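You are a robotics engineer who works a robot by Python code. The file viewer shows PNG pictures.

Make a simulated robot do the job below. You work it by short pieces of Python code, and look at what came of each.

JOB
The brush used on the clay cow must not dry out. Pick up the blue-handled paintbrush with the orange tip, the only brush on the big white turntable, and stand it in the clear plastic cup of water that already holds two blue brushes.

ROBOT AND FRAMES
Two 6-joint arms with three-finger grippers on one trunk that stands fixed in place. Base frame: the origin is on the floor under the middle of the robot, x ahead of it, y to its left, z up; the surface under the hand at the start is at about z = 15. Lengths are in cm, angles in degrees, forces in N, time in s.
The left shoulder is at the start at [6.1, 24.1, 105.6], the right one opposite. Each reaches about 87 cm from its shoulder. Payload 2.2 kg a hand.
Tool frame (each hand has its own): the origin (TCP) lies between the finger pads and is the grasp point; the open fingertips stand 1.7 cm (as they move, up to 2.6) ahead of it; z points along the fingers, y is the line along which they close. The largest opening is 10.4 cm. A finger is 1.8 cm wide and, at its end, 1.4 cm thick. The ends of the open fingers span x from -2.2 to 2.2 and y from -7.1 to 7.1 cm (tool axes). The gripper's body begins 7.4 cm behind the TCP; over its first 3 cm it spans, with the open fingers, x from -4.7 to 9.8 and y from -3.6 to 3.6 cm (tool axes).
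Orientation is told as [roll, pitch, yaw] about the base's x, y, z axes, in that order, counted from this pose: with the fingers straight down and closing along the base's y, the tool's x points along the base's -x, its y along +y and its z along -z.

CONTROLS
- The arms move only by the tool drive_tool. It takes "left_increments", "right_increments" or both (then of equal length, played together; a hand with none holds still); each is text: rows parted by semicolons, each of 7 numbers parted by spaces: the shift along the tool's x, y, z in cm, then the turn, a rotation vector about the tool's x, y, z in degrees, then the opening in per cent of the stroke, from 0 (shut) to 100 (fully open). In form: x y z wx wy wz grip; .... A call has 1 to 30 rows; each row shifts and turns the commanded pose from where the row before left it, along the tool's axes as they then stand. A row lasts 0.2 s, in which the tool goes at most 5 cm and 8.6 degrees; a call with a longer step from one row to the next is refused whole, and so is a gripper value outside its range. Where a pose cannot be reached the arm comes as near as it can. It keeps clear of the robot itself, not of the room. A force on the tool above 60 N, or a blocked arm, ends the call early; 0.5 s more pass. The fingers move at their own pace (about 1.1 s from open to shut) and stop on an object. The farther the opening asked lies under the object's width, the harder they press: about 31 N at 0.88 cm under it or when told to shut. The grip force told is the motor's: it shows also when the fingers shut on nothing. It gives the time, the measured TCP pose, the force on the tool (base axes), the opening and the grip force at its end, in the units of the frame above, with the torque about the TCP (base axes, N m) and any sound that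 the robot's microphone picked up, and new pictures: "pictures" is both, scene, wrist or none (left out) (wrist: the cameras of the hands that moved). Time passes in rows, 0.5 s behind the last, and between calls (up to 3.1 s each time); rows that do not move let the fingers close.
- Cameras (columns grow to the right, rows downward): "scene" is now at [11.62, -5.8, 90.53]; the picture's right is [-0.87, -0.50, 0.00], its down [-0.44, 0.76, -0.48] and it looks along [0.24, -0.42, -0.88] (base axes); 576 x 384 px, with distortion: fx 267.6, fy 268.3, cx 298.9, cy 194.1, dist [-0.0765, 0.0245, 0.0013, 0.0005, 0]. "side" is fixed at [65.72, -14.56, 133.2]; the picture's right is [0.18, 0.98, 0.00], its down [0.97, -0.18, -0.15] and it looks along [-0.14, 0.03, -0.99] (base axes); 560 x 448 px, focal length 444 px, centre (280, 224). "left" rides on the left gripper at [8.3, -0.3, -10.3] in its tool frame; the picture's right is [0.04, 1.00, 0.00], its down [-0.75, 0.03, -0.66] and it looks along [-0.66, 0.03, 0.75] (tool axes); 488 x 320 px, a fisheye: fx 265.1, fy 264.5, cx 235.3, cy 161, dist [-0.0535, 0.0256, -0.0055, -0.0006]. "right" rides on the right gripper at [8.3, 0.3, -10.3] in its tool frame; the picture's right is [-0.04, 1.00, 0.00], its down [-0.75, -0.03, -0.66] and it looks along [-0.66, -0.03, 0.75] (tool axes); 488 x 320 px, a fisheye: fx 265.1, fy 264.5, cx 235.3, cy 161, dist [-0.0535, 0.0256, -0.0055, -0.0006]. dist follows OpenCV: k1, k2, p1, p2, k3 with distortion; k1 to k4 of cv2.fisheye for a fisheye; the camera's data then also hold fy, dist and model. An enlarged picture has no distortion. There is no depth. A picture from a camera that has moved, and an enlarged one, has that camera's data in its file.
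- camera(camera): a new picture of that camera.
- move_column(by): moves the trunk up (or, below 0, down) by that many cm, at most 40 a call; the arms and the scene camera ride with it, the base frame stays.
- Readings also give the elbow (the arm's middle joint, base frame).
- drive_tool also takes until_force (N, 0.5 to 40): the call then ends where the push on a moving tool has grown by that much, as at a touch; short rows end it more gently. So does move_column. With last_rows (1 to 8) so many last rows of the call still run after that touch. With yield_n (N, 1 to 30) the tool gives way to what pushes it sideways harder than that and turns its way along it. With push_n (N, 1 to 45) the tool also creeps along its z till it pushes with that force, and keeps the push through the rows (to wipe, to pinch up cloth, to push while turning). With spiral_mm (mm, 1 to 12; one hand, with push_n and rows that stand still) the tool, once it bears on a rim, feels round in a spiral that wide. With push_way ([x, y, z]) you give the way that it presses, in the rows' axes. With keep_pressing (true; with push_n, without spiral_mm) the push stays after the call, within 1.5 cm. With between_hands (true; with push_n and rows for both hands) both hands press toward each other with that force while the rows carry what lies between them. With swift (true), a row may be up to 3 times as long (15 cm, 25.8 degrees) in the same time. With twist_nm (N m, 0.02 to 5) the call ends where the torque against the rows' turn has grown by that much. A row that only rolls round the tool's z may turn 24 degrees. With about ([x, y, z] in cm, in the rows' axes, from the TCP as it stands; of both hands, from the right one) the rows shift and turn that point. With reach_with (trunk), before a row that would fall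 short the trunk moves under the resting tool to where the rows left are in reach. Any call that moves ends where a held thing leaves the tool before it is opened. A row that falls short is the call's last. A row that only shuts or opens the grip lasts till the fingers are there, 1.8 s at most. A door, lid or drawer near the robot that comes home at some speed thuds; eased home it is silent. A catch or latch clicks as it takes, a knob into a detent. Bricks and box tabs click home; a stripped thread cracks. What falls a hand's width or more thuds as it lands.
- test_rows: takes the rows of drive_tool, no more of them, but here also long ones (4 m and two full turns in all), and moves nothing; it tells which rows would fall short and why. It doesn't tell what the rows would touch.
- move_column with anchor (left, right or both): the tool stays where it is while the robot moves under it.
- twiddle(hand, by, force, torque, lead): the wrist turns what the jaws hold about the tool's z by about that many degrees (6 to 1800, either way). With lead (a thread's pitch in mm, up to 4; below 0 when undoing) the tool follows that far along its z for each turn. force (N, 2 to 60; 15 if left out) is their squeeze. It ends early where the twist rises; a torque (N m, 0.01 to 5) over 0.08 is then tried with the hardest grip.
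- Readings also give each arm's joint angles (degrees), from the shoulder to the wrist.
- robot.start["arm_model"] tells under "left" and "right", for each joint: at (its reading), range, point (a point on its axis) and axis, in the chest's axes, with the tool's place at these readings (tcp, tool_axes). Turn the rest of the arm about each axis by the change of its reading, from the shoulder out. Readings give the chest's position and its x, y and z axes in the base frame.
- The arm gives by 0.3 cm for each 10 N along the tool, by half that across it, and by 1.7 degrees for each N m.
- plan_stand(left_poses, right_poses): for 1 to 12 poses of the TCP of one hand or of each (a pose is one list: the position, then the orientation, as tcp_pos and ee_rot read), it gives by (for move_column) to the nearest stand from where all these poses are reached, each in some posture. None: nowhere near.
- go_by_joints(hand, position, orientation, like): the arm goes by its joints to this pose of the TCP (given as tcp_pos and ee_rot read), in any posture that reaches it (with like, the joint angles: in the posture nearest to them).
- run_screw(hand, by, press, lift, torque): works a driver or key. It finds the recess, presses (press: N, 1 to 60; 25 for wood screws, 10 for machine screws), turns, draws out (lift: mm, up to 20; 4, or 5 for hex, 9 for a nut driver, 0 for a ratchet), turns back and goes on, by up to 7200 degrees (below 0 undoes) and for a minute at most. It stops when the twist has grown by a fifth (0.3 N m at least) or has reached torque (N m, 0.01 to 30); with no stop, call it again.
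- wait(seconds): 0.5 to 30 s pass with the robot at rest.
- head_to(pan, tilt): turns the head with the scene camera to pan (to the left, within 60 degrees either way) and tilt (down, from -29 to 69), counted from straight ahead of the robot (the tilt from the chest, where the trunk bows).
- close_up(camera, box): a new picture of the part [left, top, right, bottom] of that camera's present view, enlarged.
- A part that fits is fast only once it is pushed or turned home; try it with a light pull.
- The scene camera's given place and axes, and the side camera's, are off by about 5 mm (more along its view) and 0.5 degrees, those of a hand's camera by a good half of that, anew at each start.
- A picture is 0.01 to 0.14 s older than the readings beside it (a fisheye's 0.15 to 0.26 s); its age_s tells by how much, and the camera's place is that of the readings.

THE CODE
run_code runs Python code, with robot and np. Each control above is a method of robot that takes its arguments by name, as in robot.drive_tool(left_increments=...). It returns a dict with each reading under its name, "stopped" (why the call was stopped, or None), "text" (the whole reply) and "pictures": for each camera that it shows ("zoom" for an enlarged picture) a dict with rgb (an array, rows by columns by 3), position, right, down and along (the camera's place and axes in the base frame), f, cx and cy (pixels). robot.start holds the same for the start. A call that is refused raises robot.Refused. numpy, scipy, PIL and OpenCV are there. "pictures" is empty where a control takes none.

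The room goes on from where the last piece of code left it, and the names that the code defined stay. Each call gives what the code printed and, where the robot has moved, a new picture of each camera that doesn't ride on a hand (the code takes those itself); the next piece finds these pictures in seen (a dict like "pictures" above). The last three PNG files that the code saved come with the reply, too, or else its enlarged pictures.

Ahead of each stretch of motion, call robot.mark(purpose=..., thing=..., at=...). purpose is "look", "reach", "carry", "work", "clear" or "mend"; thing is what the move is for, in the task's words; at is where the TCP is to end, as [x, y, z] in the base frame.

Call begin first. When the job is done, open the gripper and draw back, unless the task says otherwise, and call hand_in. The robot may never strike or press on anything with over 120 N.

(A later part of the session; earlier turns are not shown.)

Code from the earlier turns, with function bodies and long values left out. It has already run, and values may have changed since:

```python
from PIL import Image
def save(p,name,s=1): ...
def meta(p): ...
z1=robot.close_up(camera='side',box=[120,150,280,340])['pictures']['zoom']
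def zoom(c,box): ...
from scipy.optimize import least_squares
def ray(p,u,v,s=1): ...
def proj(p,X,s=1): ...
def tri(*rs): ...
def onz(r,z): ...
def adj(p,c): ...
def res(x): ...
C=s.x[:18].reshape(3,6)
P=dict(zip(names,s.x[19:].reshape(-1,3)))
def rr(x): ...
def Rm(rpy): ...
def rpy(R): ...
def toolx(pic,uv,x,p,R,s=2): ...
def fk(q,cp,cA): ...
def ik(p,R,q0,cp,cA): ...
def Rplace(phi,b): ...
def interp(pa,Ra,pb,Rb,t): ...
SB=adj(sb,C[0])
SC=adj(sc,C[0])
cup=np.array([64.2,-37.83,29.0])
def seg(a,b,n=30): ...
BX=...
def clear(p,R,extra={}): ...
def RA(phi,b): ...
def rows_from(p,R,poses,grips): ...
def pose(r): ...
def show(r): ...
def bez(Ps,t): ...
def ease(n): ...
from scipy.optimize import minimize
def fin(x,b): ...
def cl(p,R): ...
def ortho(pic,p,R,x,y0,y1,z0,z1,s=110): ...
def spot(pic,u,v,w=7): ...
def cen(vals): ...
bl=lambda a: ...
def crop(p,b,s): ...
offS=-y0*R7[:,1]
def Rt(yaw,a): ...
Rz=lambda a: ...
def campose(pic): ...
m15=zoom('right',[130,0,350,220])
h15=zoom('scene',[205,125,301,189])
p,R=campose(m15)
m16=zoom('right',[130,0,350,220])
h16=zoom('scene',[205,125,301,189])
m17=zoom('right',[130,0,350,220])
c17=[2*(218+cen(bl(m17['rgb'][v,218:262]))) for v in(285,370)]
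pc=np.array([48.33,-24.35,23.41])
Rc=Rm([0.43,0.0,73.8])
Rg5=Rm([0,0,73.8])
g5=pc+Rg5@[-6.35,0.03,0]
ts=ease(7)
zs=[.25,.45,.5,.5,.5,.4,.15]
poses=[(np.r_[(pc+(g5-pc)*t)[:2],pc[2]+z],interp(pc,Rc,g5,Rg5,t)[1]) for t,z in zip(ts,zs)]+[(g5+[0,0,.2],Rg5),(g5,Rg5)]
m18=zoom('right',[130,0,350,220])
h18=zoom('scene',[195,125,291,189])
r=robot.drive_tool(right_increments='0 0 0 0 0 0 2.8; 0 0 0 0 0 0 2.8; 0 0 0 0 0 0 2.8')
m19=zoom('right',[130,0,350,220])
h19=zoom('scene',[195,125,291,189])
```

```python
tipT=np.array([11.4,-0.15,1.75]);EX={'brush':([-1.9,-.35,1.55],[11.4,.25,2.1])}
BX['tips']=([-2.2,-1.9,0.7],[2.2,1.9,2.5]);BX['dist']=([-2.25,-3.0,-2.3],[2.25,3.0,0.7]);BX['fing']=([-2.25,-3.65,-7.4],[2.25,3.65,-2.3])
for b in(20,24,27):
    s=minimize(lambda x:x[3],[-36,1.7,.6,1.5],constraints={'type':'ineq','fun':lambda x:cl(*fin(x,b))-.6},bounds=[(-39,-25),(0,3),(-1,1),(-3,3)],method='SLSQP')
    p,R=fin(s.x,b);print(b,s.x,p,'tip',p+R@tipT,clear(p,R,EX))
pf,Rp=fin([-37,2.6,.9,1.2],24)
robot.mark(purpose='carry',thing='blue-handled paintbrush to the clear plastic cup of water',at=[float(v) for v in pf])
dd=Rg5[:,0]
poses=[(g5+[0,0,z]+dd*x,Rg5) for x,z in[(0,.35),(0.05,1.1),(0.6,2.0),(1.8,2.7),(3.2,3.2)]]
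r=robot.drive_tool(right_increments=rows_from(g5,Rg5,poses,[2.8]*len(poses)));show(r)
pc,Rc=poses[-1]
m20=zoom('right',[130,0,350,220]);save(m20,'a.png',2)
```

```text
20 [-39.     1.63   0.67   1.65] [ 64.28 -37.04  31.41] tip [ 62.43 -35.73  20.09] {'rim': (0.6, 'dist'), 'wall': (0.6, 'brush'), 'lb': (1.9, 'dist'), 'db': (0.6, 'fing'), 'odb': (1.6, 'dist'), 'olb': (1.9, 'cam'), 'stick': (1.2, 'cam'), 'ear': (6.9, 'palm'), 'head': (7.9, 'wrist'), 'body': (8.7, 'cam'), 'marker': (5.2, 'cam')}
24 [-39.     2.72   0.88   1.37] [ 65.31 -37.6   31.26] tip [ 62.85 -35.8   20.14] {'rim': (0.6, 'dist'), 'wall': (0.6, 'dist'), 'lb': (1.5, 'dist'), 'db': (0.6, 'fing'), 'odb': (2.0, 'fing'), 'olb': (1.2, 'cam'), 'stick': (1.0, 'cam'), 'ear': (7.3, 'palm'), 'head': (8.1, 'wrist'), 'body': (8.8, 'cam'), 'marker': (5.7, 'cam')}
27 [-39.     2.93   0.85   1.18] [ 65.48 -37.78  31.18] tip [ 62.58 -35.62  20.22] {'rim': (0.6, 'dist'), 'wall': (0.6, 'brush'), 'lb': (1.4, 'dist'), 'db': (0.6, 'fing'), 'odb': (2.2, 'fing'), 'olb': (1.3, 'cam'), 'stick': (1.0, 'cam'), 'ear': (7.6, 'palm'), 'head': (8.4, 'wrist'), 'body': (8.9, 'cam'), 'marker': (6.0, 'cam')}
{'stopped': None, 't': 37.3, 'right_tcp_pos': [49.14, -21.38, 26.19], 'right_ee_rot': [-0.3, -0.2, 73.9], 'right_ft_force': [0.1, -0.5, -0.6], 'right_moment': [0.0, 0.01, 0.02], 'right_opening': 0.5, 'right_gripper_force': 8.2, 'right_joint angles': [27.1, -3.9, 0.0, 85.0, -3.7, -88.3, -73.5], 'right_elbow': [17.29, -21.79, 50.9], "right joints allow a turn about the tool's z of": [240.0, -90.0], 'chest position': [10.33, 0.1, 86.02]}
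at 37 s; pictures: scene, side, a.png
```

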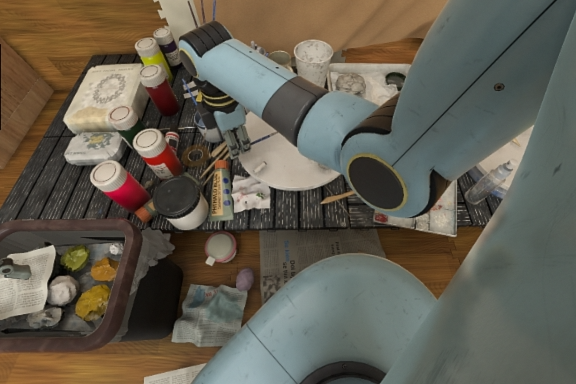

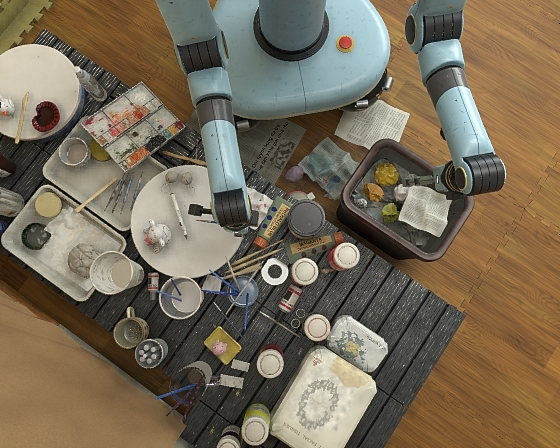

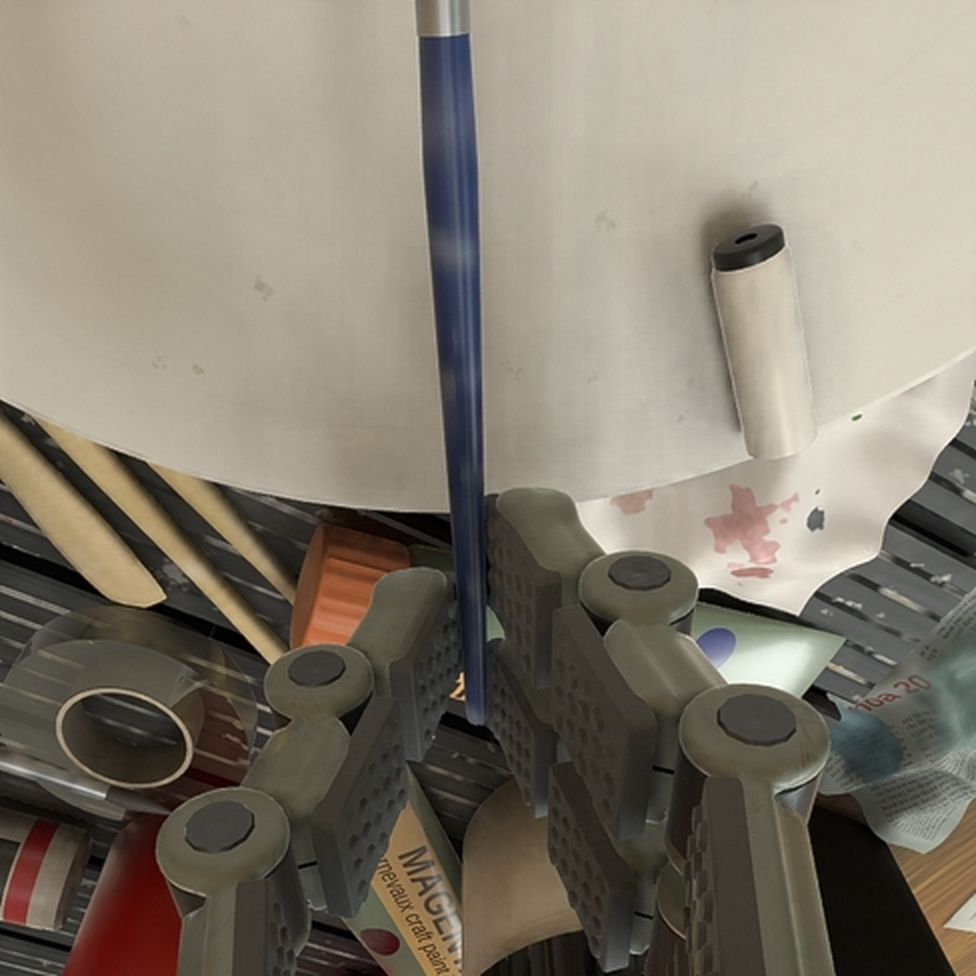

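```python
pf,Rp=fin([-36,2.5,.85,1.6],24);h=np.array([np.cos(np.radians(-36)),np.sin(np.radians(-36)),0])
ph=pf+[0,0,10.3]+1.2*h
Rc=Rm([-0.25,-0.2,73.9])
ts=ease(22)
carry=[(bez([pc,pc+[-2,-8,11],ph+[-7,3,7],ph],t),interp(pc,Rc,ph,Rp,t)[1]) for t in ts]
print(pf,ph,ph+Rp@tipT,clear(pf,Rp,EX))
print([float(round(cl(p,R).min(),1)) for p,R in carry],[float(round((p+R@tipT)[2],1)) for p,R in carry])
down=[(ph+(pf-ph)*t,Rp) for t in ease(6)]
tt=robot.test_rows(right_increments=rows_from(pc,Rc,carry+down,[2.8]*28))['text'];print(tt)
assert 'every row' in tt and min(cl(p,R).min() for p,R in carry)>2.5
r=robot.drive_tool(right_increments=rows_from(pc,Rc,carry,[2.8]*22));show(r)
p21,R21=pose(r)
w21=robot.camera(camera='right')['pictures']['right'];h21=zoom('scene',[190,15,310,105]);s21=zoom('side',[115,250,245,354])
save(w21,'a.png',2);save(h21,'b.png',2);save(s21,'c.png',2)
```

```text
[ 65.1  -37.43  31.49] [ 66.07 -38.14  41.79] [ 63.52 -36.47  30.67] {'rim': (0.7, 'dist'), 'wall': (0.7, 'brush'), 'lb': (1.6, 'dist'), 'db': (0.5, 'fing'), 'odb': (2.1, 'dist'), 'olb': (1.6, 'cam'), 'stick': (1.7, 'cam'), 'ear': (7.1, 'palm'), 'head': (7.8, 'wrist'), 'body': (8.3, 'cam'), 'marker': (5.2, 'cam')}
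[4.0, 4.3, 4.7, 4.7, 4.6, 4.8, 5.9, 6.1, 6.2, 6.2, 6.3, 6.4, 6.7, 7.2, 6.9, 5.4, 4.0, 3.0, 2.7, 3.0, 3.1, 3.1] [24.9, 25.6, 26.4, 27.2, 28.2, 29.2, 30.2, 31.2, 32.1, 32.8, 33.5, 33.9, 34.2, 34.3, 34.2, 33.9, 33.4, 32.9, 32.3, 31.7, 31.1, 30.7]
every row is in reach
{'stopped': None, 't': 42.2, 'right_tcp_pos': [65.89, -38.13, 41.7], 'right_ee_rot': [-0.5, -65.9, -35.4], 'right_ft_force': [0.1, 0.3, -0.2], 'right_moment': [0.01, 0.0, -0.03], 'right_opening': 0.5, 'right_gripper_force': 7.9, 'right_joint angles': [28.9, 3.8, 0.0, 88.3, -45.9, -44.7, 56.2], 'right_elbow': [18.28, -26.4, 51.46], "right joints allow a turn about the tool's z of": [110.0, -220.0], 'chest position': [10.32, 0.1, 86.03]}
at 42 s; pictures: scene, side, a.png, b.png, c.png
```

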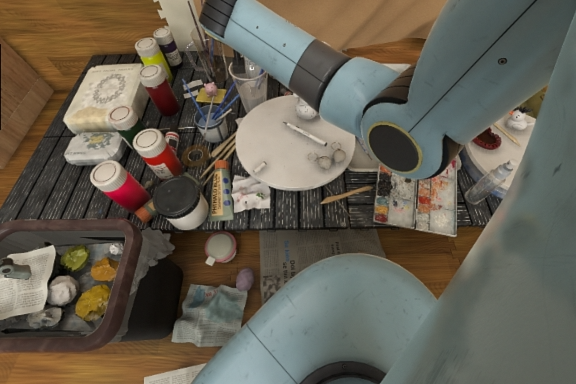

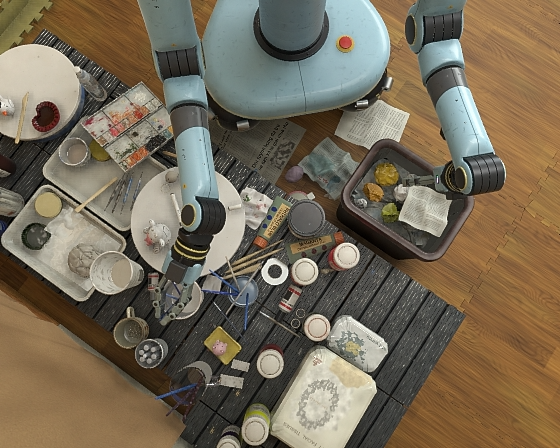

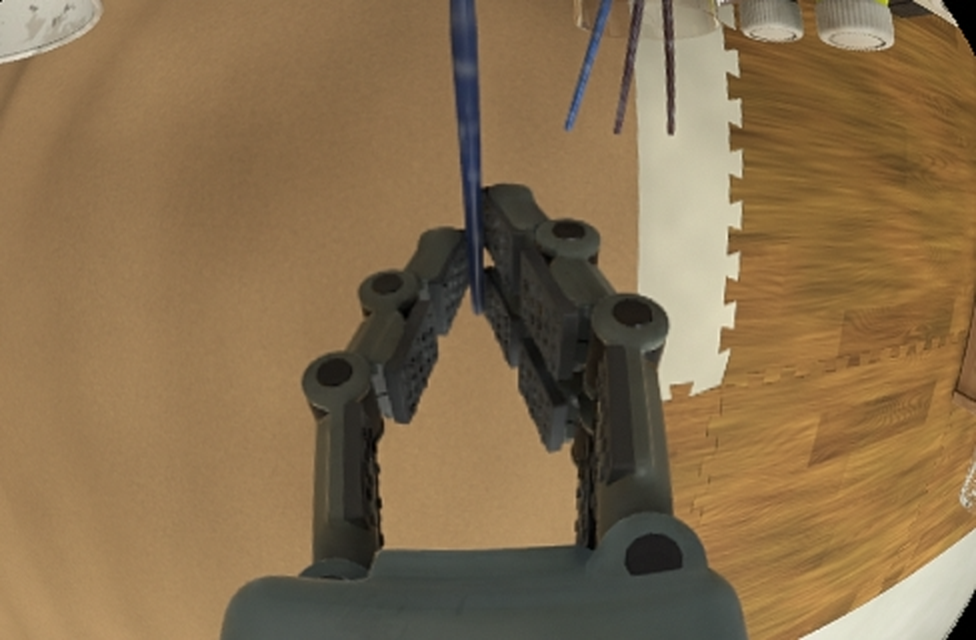

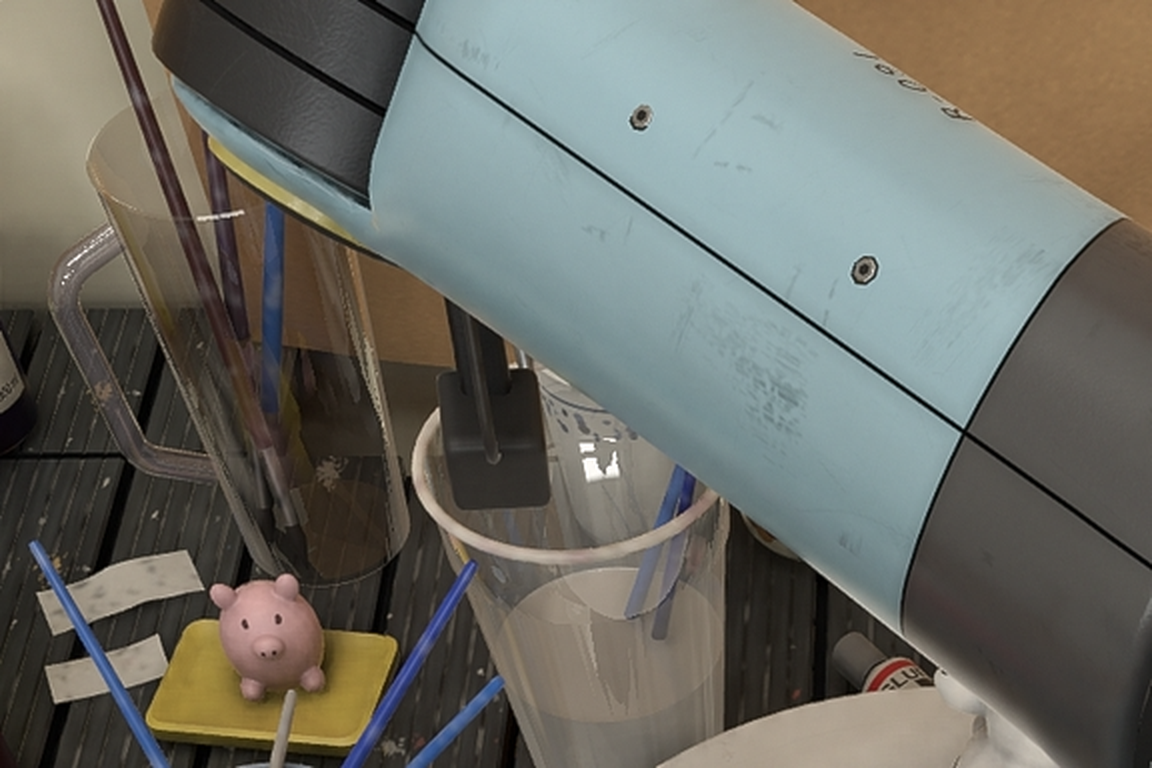

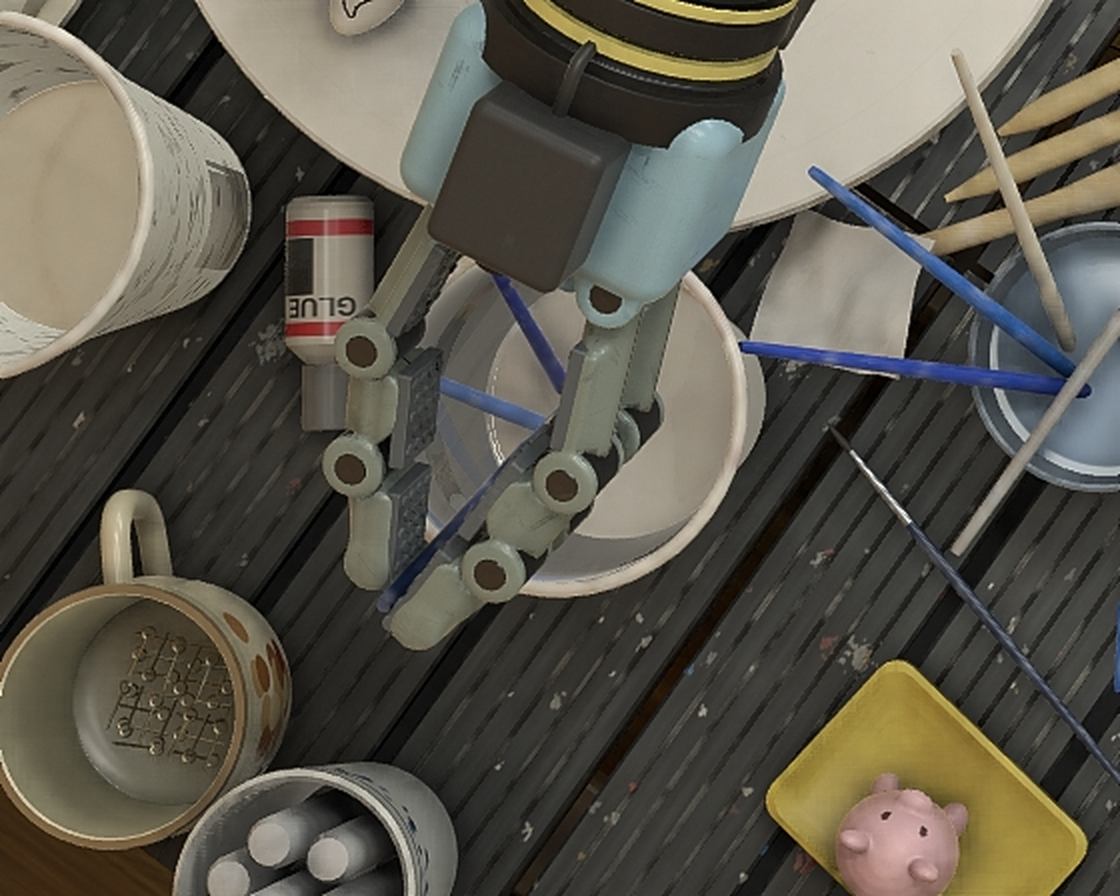

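```python
S21=adj(s21,C[0]);p,R=campose(w21);print(p,rpy(R))
for n,uv,x in[('dist',(490,574),-2.25),('mid',(561,484),-2.25),('base',(604,298),-2.4),('th dist',(349,469),-.95),('th mid',(360,350),-.95),('brush end',(383,606),-1.8)]:
    print(n,toolx(S21,uv,x,p,R))
print(proj(S21,p+R@tipT,2),proj(S21,cup+[0,0,1.7],2))
off_ok=abs(toolx(S21,(383,606),-1.8,p,R)[1:]-[0,1.9]).max()<0.7
assert off_ok
pm=pf+[0,0,2.2]+0.2*h;Rq=Rm([-0.5,-65.9,-35.4])
down=[(ph+(pm-ph)*t,Rq) for t in ease(7)]
r=robot.drive_tool(right_increments=rows_from(ph,Rq,down,[2.8]*7));show(r)
w22=robot.camera(camera='right')['pictures']['right'];m22=zoom('right',[100,0,380,200]);s22=zoom('side',[130,245,250,341]);h22=zoom('scene',[190,45,310,135])
save(m22,'a.png',2);save(h22,'b.png',2);save(s22,'c.png',2)
```

```text
[ 65.93 -38.22  41.77] [ -0.52 -66.16 -35.26]
dist [-2.25  2.36 -0.31]
mid [-2.25  3.1  -3.21]
base [-2.4   2.45 -7.98]
th dist [-0.95 -1.92 -0.29]
th mid [-0.95 -2.68 -3.22]
brush end [-1.8   0.22  2.  ]
[[590.78 371.48]] [[549.2  410.62]]
{'stopped': None, 't': 44.8, 'right_tcp_pos': [65.29, -37.55, 33.7], 'right_ee_rot': [-0.7, -65.9, -35.4], 'right_ft_force': [0.1, 0.2, -0.1], 'right_moment': [0.01, 0.01, 0.02], 'right_opening': 0.5, 'right_gripper_force': 7.5, 'right_joint angles': [29.9, 2.6, 0.0, 72.4, -61.5, -35.9, 74.8], 'right_elbow': [19.06, -25.56, 51.31], "right joints allow a turn about the tool's z of": [90.0, -240.0], 'chest position': [10.33, 0.1, 86.02]}
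at 45 s; pictures: scene, side, a.png, b.png, c.png
```

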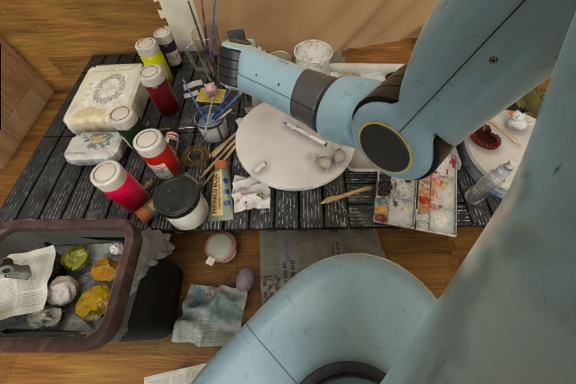

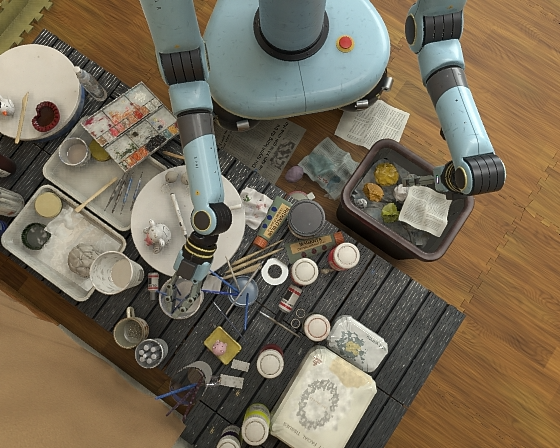

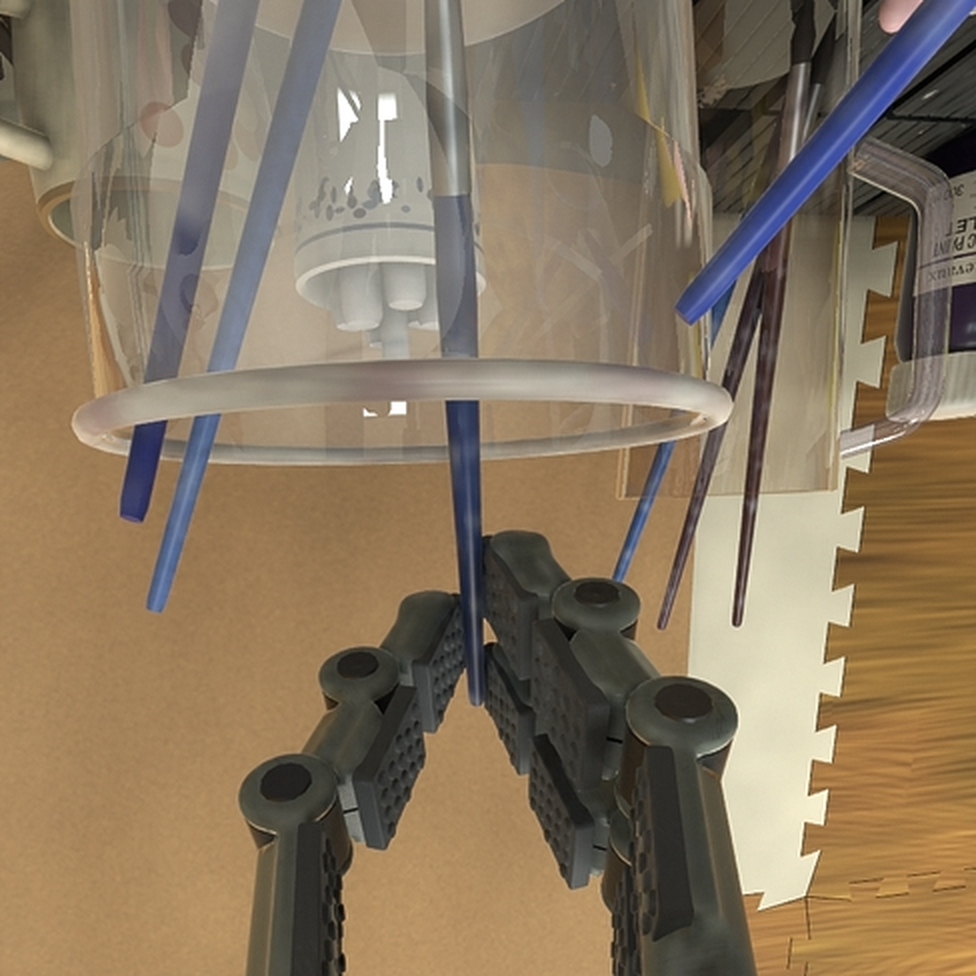

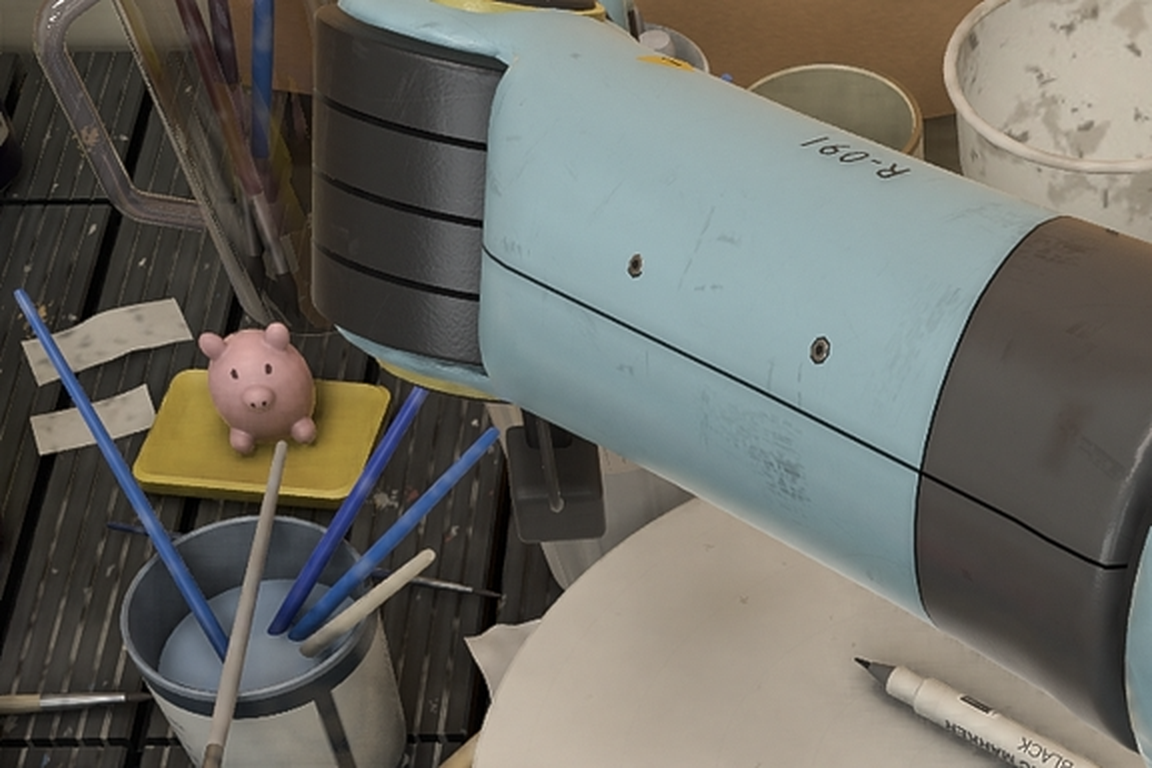

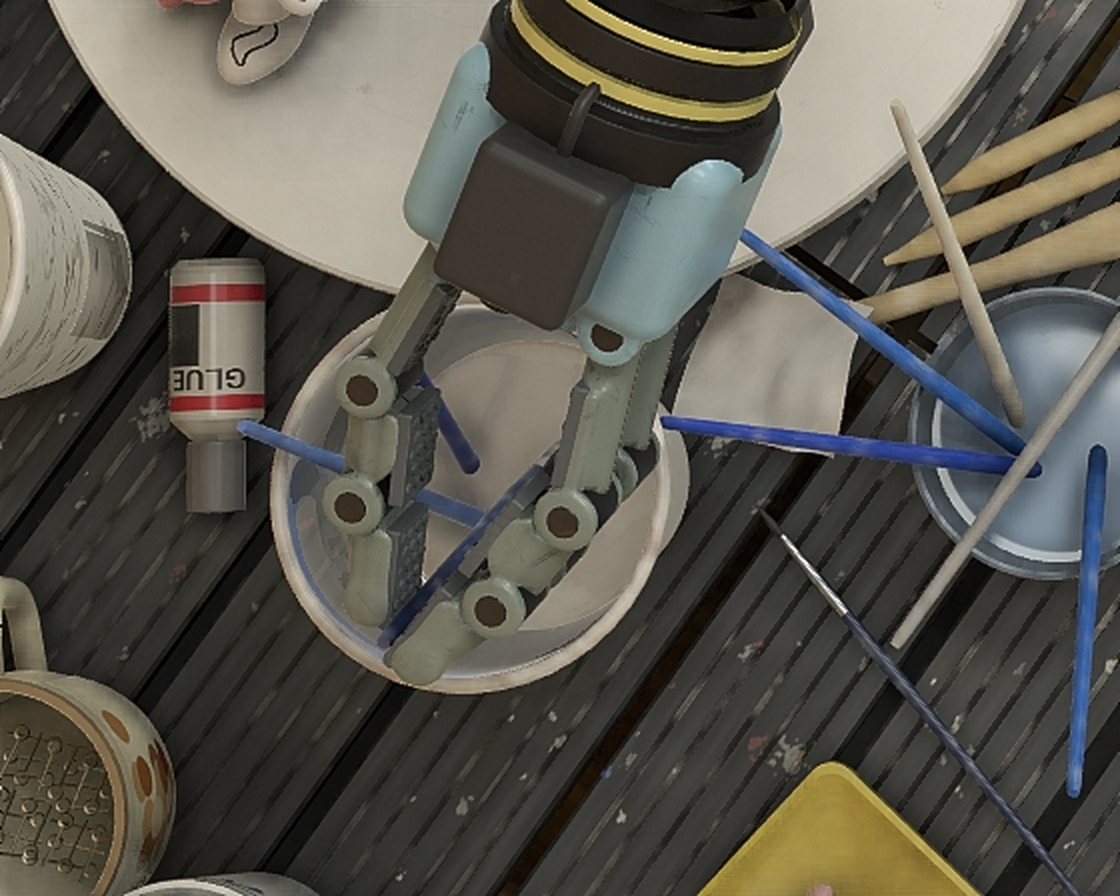

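```python
p,R=campose(m22)
rp=np.array([(88,427),(200,392),(400,379),(600,383),(718,404),(300,457),(550,450),(400,457)],float)
def f(x):
    uv=proj(m22,np.c_[x[0]+4.74*np.cos(np.linspace(0,6.283,3000)),x[1]+4.74*np.sin(np.linspace(0,6.283,3000)),np.full(3000,x[2])],2)
    return np.linalg.norm(uv[None]-rp[:,None],axis=2).min(1)
s=least_squares(f,cup,diff_step=1e-3);print(s.x,s.fun,cup)
for n,uv,sv in[('db',(132,516),(375,232)),('lb',(156,607),(189,366)),('odb',(686,313),(727,361))]: print(n,tri(ray(m22,*uv,2),ray(SC,*sv,2)),P[n])
BX.update({'tips':([-2.2,0,0.7],[2.2,2.0,2.5]),'dist':([-2.25,0,-2.3],[2.25,3.25,0.7]),'fing':([-2.25,1,-7.4],[2.25,3.85,-2.3]),
 'ttips':([-1,-2,0.7],[1,0,2.5]),'tdist':([-1,-3.25,-2.3],[1,0,0.7]),'tfing':([-1,-3.85,-7.4],[1,-1,-2.3])})
for gy in(.85,.6,.4):
  for gz in(1.6,1.3,1.0):
    q,Q=fin([-36,2.5,gy,gz],24);print(gy,gz,q,(q+Q@tipT),clear(q,Q,EX))
```

```text
[ 64.24 -37.71  29.29] [0.68 2.3  1.83 0.54 1.04 2.99 4.12 3.43] [ 64.2  -37.83  29.  ]
db (array([ 59.87, -38.9 ,  30.47]), [0.05, 0.05]) [ 59.8  -38.98  30.27]
lb (array([ 61.84, -42.31,  32.12]), [0.05, 0.05]) [ 61.78 -42.37  31.91]
odb (array([ 63.39, -32.96,  28.52]), [0.02, 0.02]) [ 63.37 -33.01  28.26]
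0.85 1.6 [ 65.1  -37.43  31.49] [ 62.55 -35.77  20.37] {'rim': (0.5, 'dist'), 'wall': (0.4, 'dist'), 'lb': (1.6, 'tdist'), 'db': (1.3, 'tfing'), 'odb': (2.1, 'dist'), 'olb': (1.6, 'cam'), 'stick': (1.7, 'cam'), 'ear': (7.1, 'palm'), 'head': (7.8, 'wrist'), 'body': (8.3, 'cam'), 'marker': (5.2, 'cam')}
0.85 1.3 [ 65.1  -37.43  31.19] [ 62.55 -35.77  20.07] {'rim': (0.4, 'dist'), 'wall': (0.4, 'dist'), 'lb': (1.5, 'tdist'), 'db': (1.0, 'tfing'), 'odb': (1.8, 'dist'), 'olb': (1.5, 'cam'), 'stick': (1.7, 'cam'), 'ear': (7.0, 'palm'), 'head': (7.6, 'wrist'), 'body': (8.2, 'cam'), 'marker': (5.1, 'cam')}
0.85 1.0 [ 65.1  -37.43  30.89] [ 62.55 -35.77  19.77] {'rim': (0.3, 'dist'), 'wall': (0.3, 'dist'), 'lb': (1.4, 'tdist'), 'db': (0.8, 'tfing'), 'odb': (1.5, 'fing'), 'olb': (1.4, 'cam'), 'stick': (1.7, 'cam'), 'ear': (6.8, 'palm'), 'head': (7.4, 'wrist'), 'body': (8.2, 'cam'), 'marker': (4.9, 'cam')}
0.6 1.6 [ 64.95 -37.63  31.49] [ 62.4  -35.97  20.37] {'rim': (0.7, 'dist'), 'wall': (0.7, 'dist'), 'lb': (1.4, 'tdist'), 'db': (1.2, 'tfing'), 'odb': (2.1, 'dist'), 'olb': (1.6, 'cam'), 'stick': (1.9, 'cam'), 'ear': (6.9, 'palm'), 'head': (7.6, 'wrist'), 'body': (8.0, 'cam'), 'marker': (5.0, 'cam')}
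0.6 1.3 [ 64.95 -37.63  31.19] [ 62.4  -35.97  20.07] {'rim': (0.7, 'dist'), 'wall': (0.6, 'dist'), 'lb': (1.3, 'tdist'), 'db': (1.0, 'tfing'), 'odb': (1.8, 'dist'), 'olb': (1.5, 'cam'), 'stick': (1.9, 'cam'), 'ear': (6.8, 'palm'), 'head': (7.4, 'wrist'), 'body': (8.0, 'cam'), 'marker': (4.9, 'cam')}
0.6 1.0 [ 64.95 -37.63  30.89] [ 62.4  -35.97  19.77] {'rim': (0.5, 'dist'), 'wall': (0.5, 'dist'), 'lb': (1.2, 'tdist'), 'db': (0.7, 'tfing'), 'odb': (1.5, 'fing'), 'olb': (1.4, 'cam'), 'stick': (1.9, 'cam'), 'ear': (6.6, 'palm'), 'head': (7.2, 'wrist'), 'body': (8.0, 'cam'), 'marker': (4.7, 'cam')}
0.4 1.6 [ 64.83 -37.79  31.49] [ 62.29 -36.13  20.37] {'rim': (0.9, 'dist'), 'wall': (0.8, 'brush'), 'lb': (1.2, 'tdist'), 'db': (1.2, 'tfing'), 'odb': (2.1, 'dist'), 'olb': (1.6, 'cam'), 'stick': (2.1, 'cam'), 'ear': (6.8, 'palm'), 'head': (7.4, 'wrist'), 'body': (7.8, 'cam'), 'marker': (4.9, 'cam')}
0.4 1.3 [ 64.83 -37.79  31.19] [ 62.29 -36.13  20.07] {'rim': (0.8, 'dist'), 'wall': (0.8, 'brush'), 'lb': (1.1, 'tdist'), 'db': (0.9, 'tfing'), 'odb': (1.8, 'dist'), 'olb': (1.5, 'cam'), 'stick': (2.1, 'cam'), 'ear': (6.6, 'palm'), 'head': (7.2, 'wrist'), 'body': (7.8, 'cam'), 'marker': (4.7, 'cam')}
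0.4 1.0 [ 64.83 -37.79  30.89] [ 62.29 -36.13  19.77] {'rim': (0.6, 'dist'), 'wall': (0.6, 'dist'), 'lb': (1.0, 'tdist'), 'db': (0.7, 'tfing'), 'odb': (1.5, 'fing'), 'olb': (1.4, 'cam'), 'stick': (2.1, 'cam'), 'ear': (6.4, 'palm'), 'head': (7.1, 'wrist'), 'body': (7.8, 'cam'), 'marker': (4.5, 'cam')}
at 45 s; pictures: none, as the robot has not moved
```

```python
pf=np.array([64.95,-37.63,31.4])
down=[(pm+(pf-pm)*t,Rq) for t in ease(5)]
r=robot.drive_tool(right_increments=rows_from(pm,Rq,down,[2.8]*5),until_force=2.5);show(r)
assert r['stopped'] is None
pe=pf+[0,0,15]-7*h
robot.mark(purpose='clear',thing='blue-handled paintbrush in the clear plastic cup of water',at=[float(v) for v in pe])
r=robot.drive_tool(right_increments='0 0 0 0 0 0 13; 0 0 0 0 0 0 13');show(r)
m23=zoom('right',[100,0,380,200]);s23=zoom('side',[130,245,250,341])
save(m23,'a.png',2);save(s23,'c.png',2)
```

```text
{'stopped': None, 't': 46.2, 'right_tcp_pos': [64.91, -37.5, 31.4], 'right_ee_rot': [-0.7, -65.9, -35.4], 'right_ft_force': [0.7, 0.0, -0.6], 'right_moment': [0.02, 0.02, -0.03], 'right_opening': 0.5, 'right_gripper_force': 8.0, 'right_joint angles': [30.7, 2.3, 0.0, 67.1, -67.5, -34.0, 81.9], 'right_elbow': [19.72, -25.64, 51.77], "right joints allow a turn about the tool's z of": [90.0, -250.0], 'chest position': [10.33, 0.1, 86.02]}
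{'stopped': None, 't': 47.0, 'right_tcp_pos': [64.91, -37.53, 31.38], 'right_ee_rot': [-0.7, -65.9, -35.3], 'right_ft_force': [-0.5, 0.4, -0.1], 'right_mean force': [0.0, 0.13, 0.17], 'right_moment': [0.0, -0.02, 0.03], 'right_opening': 1.4, 'right_gripper_force': 0.0, 'right_joint angles': [30.7, 2.4, 0.0, 67.0, -67.5, -34.0, 81.9], 'right_elbow': [19.67, -25.5, 51.7], "right joints allow a turn about the tool's z of": [90.0, -250.0], 'chest position': [10.33, 0.1, 86.02]}
at 47 s; pictures: scene, side, a.png, c.png
```

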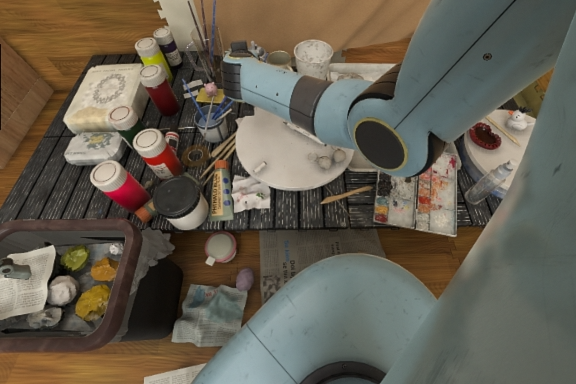

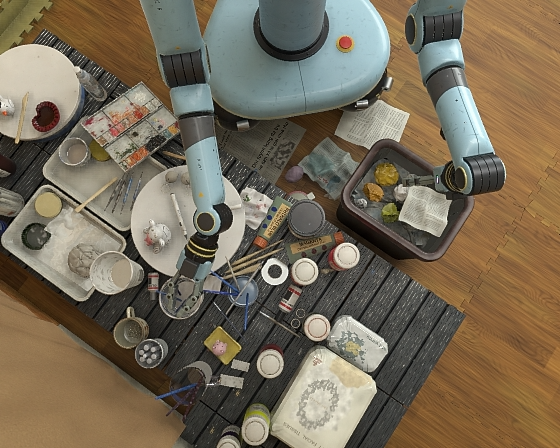

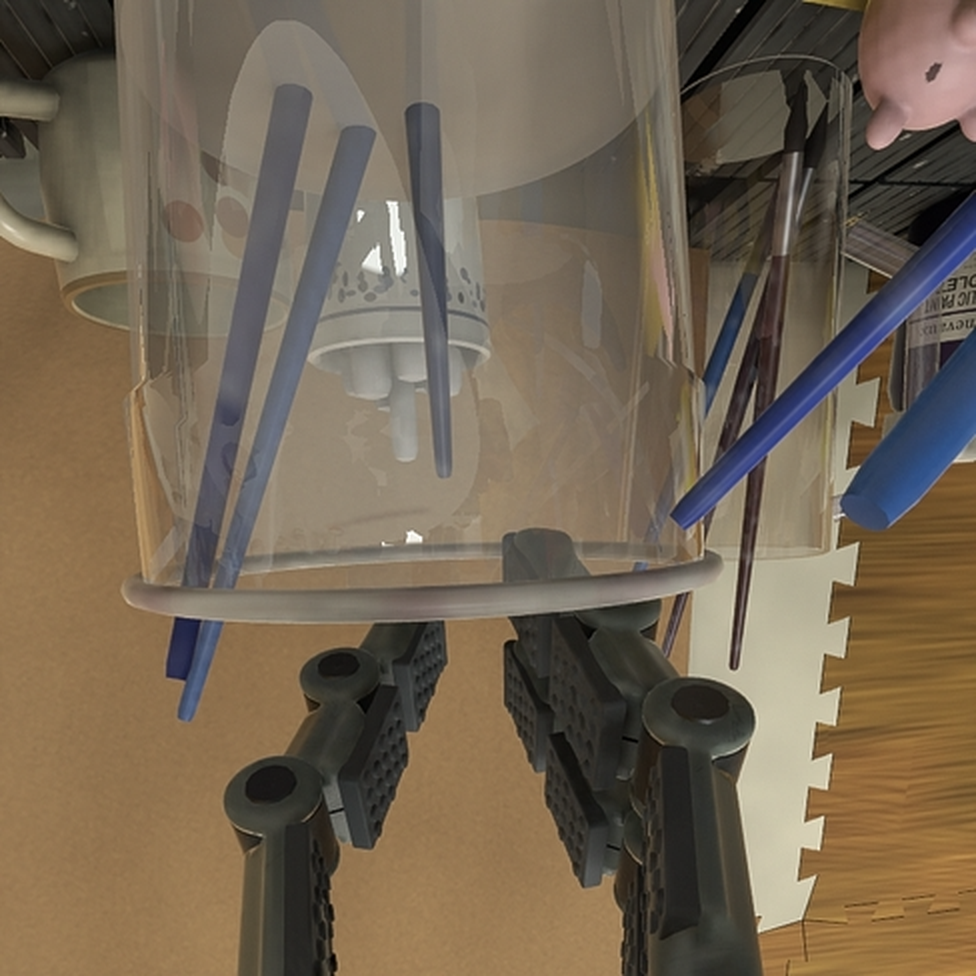

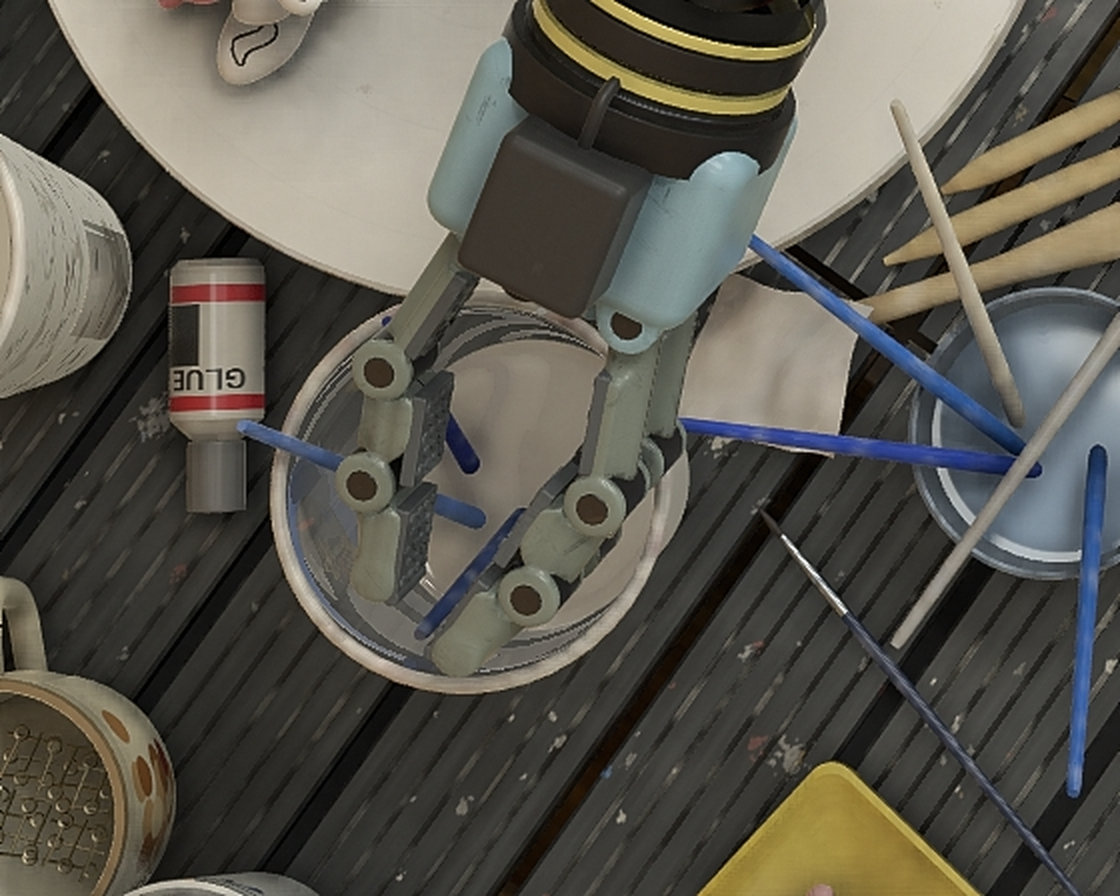

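```python
ts=ease(9)
poses=[(bez([pf,pf+[0,0,11],pe],t),Rq) for t in ts]
grips=[13 if p[2]<38.5 else 100 for p,R in poses]
r=robot.drive_tool(right_increments=rows_from(pf,Rq,poses,grips));show(r)
zf=zoom('side',[120,150,280,340]);sf=zoom('side',[140,260,234,335])
Image.fromarray(np.hstack([z1['rgb'],zf['rgb']]).astype(np.uint8)).save('a.png');save(sf,'b.png',2)
hf=zoom('scene',[205,125,301,189])
print('cap now',onz(ray(h16,663,516,2),21.45)+offS,'start',onz(ray(SB,858,468,2),21.45))
```

```text
{'stopped': None, 't': 49.4, 'right_tcp_pos': [59.21, -33.58, 46.51], 'right_ee_rot': [-0.8, -65.8, -35.2], 'right_ft_force': [-1.4, 0.9, -0.4], 'right_moment': [0.0, 0.04, -0.03], 'right_opening': 10.41, 'right_gripper_force': 0.0, 'right_joint angles': [18.2, -4.2, 0.0, 108.8, -46.4, -50.9, 45.3], 'right_elbow': [12.06, -21.7, 50.59], "right joints allow a turn about the tool's z of": [120.0, -210.0], 'chest position': [10.33, 0.1, 86.02]}
cap now [ 43.81 -22.6   21.45] start [ 41.87 -22.98  21.45]
at 49 s; pictures: scene, side, a.png, b.png
```

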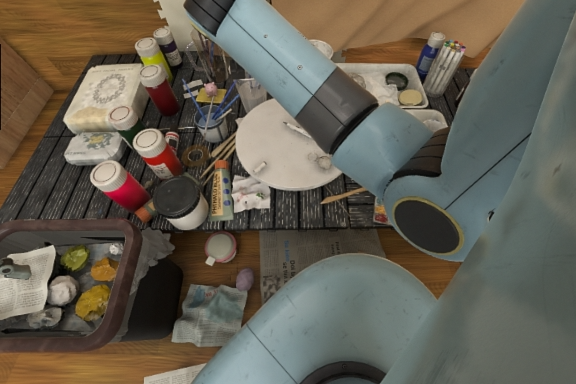

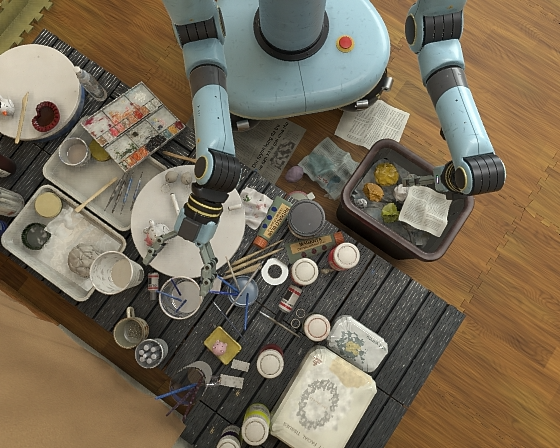

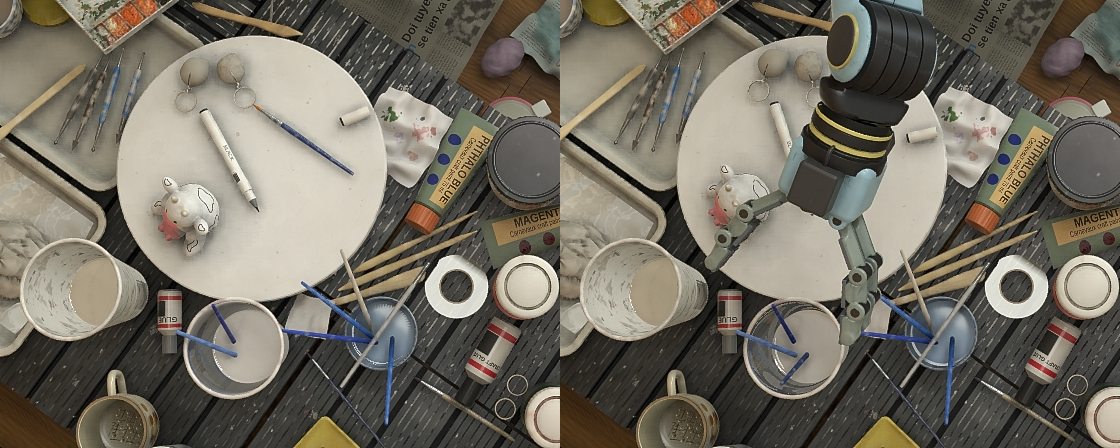

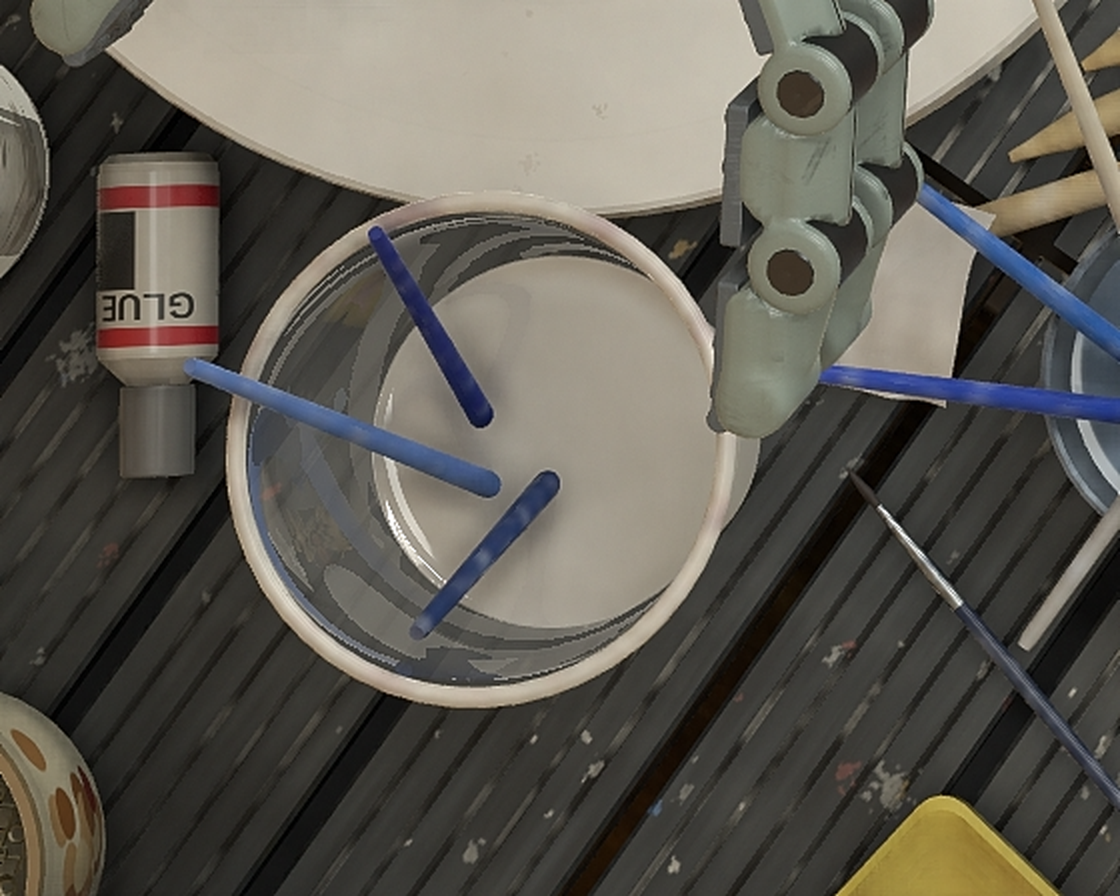

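Request:
hand_in()

```text
Handed in.
```

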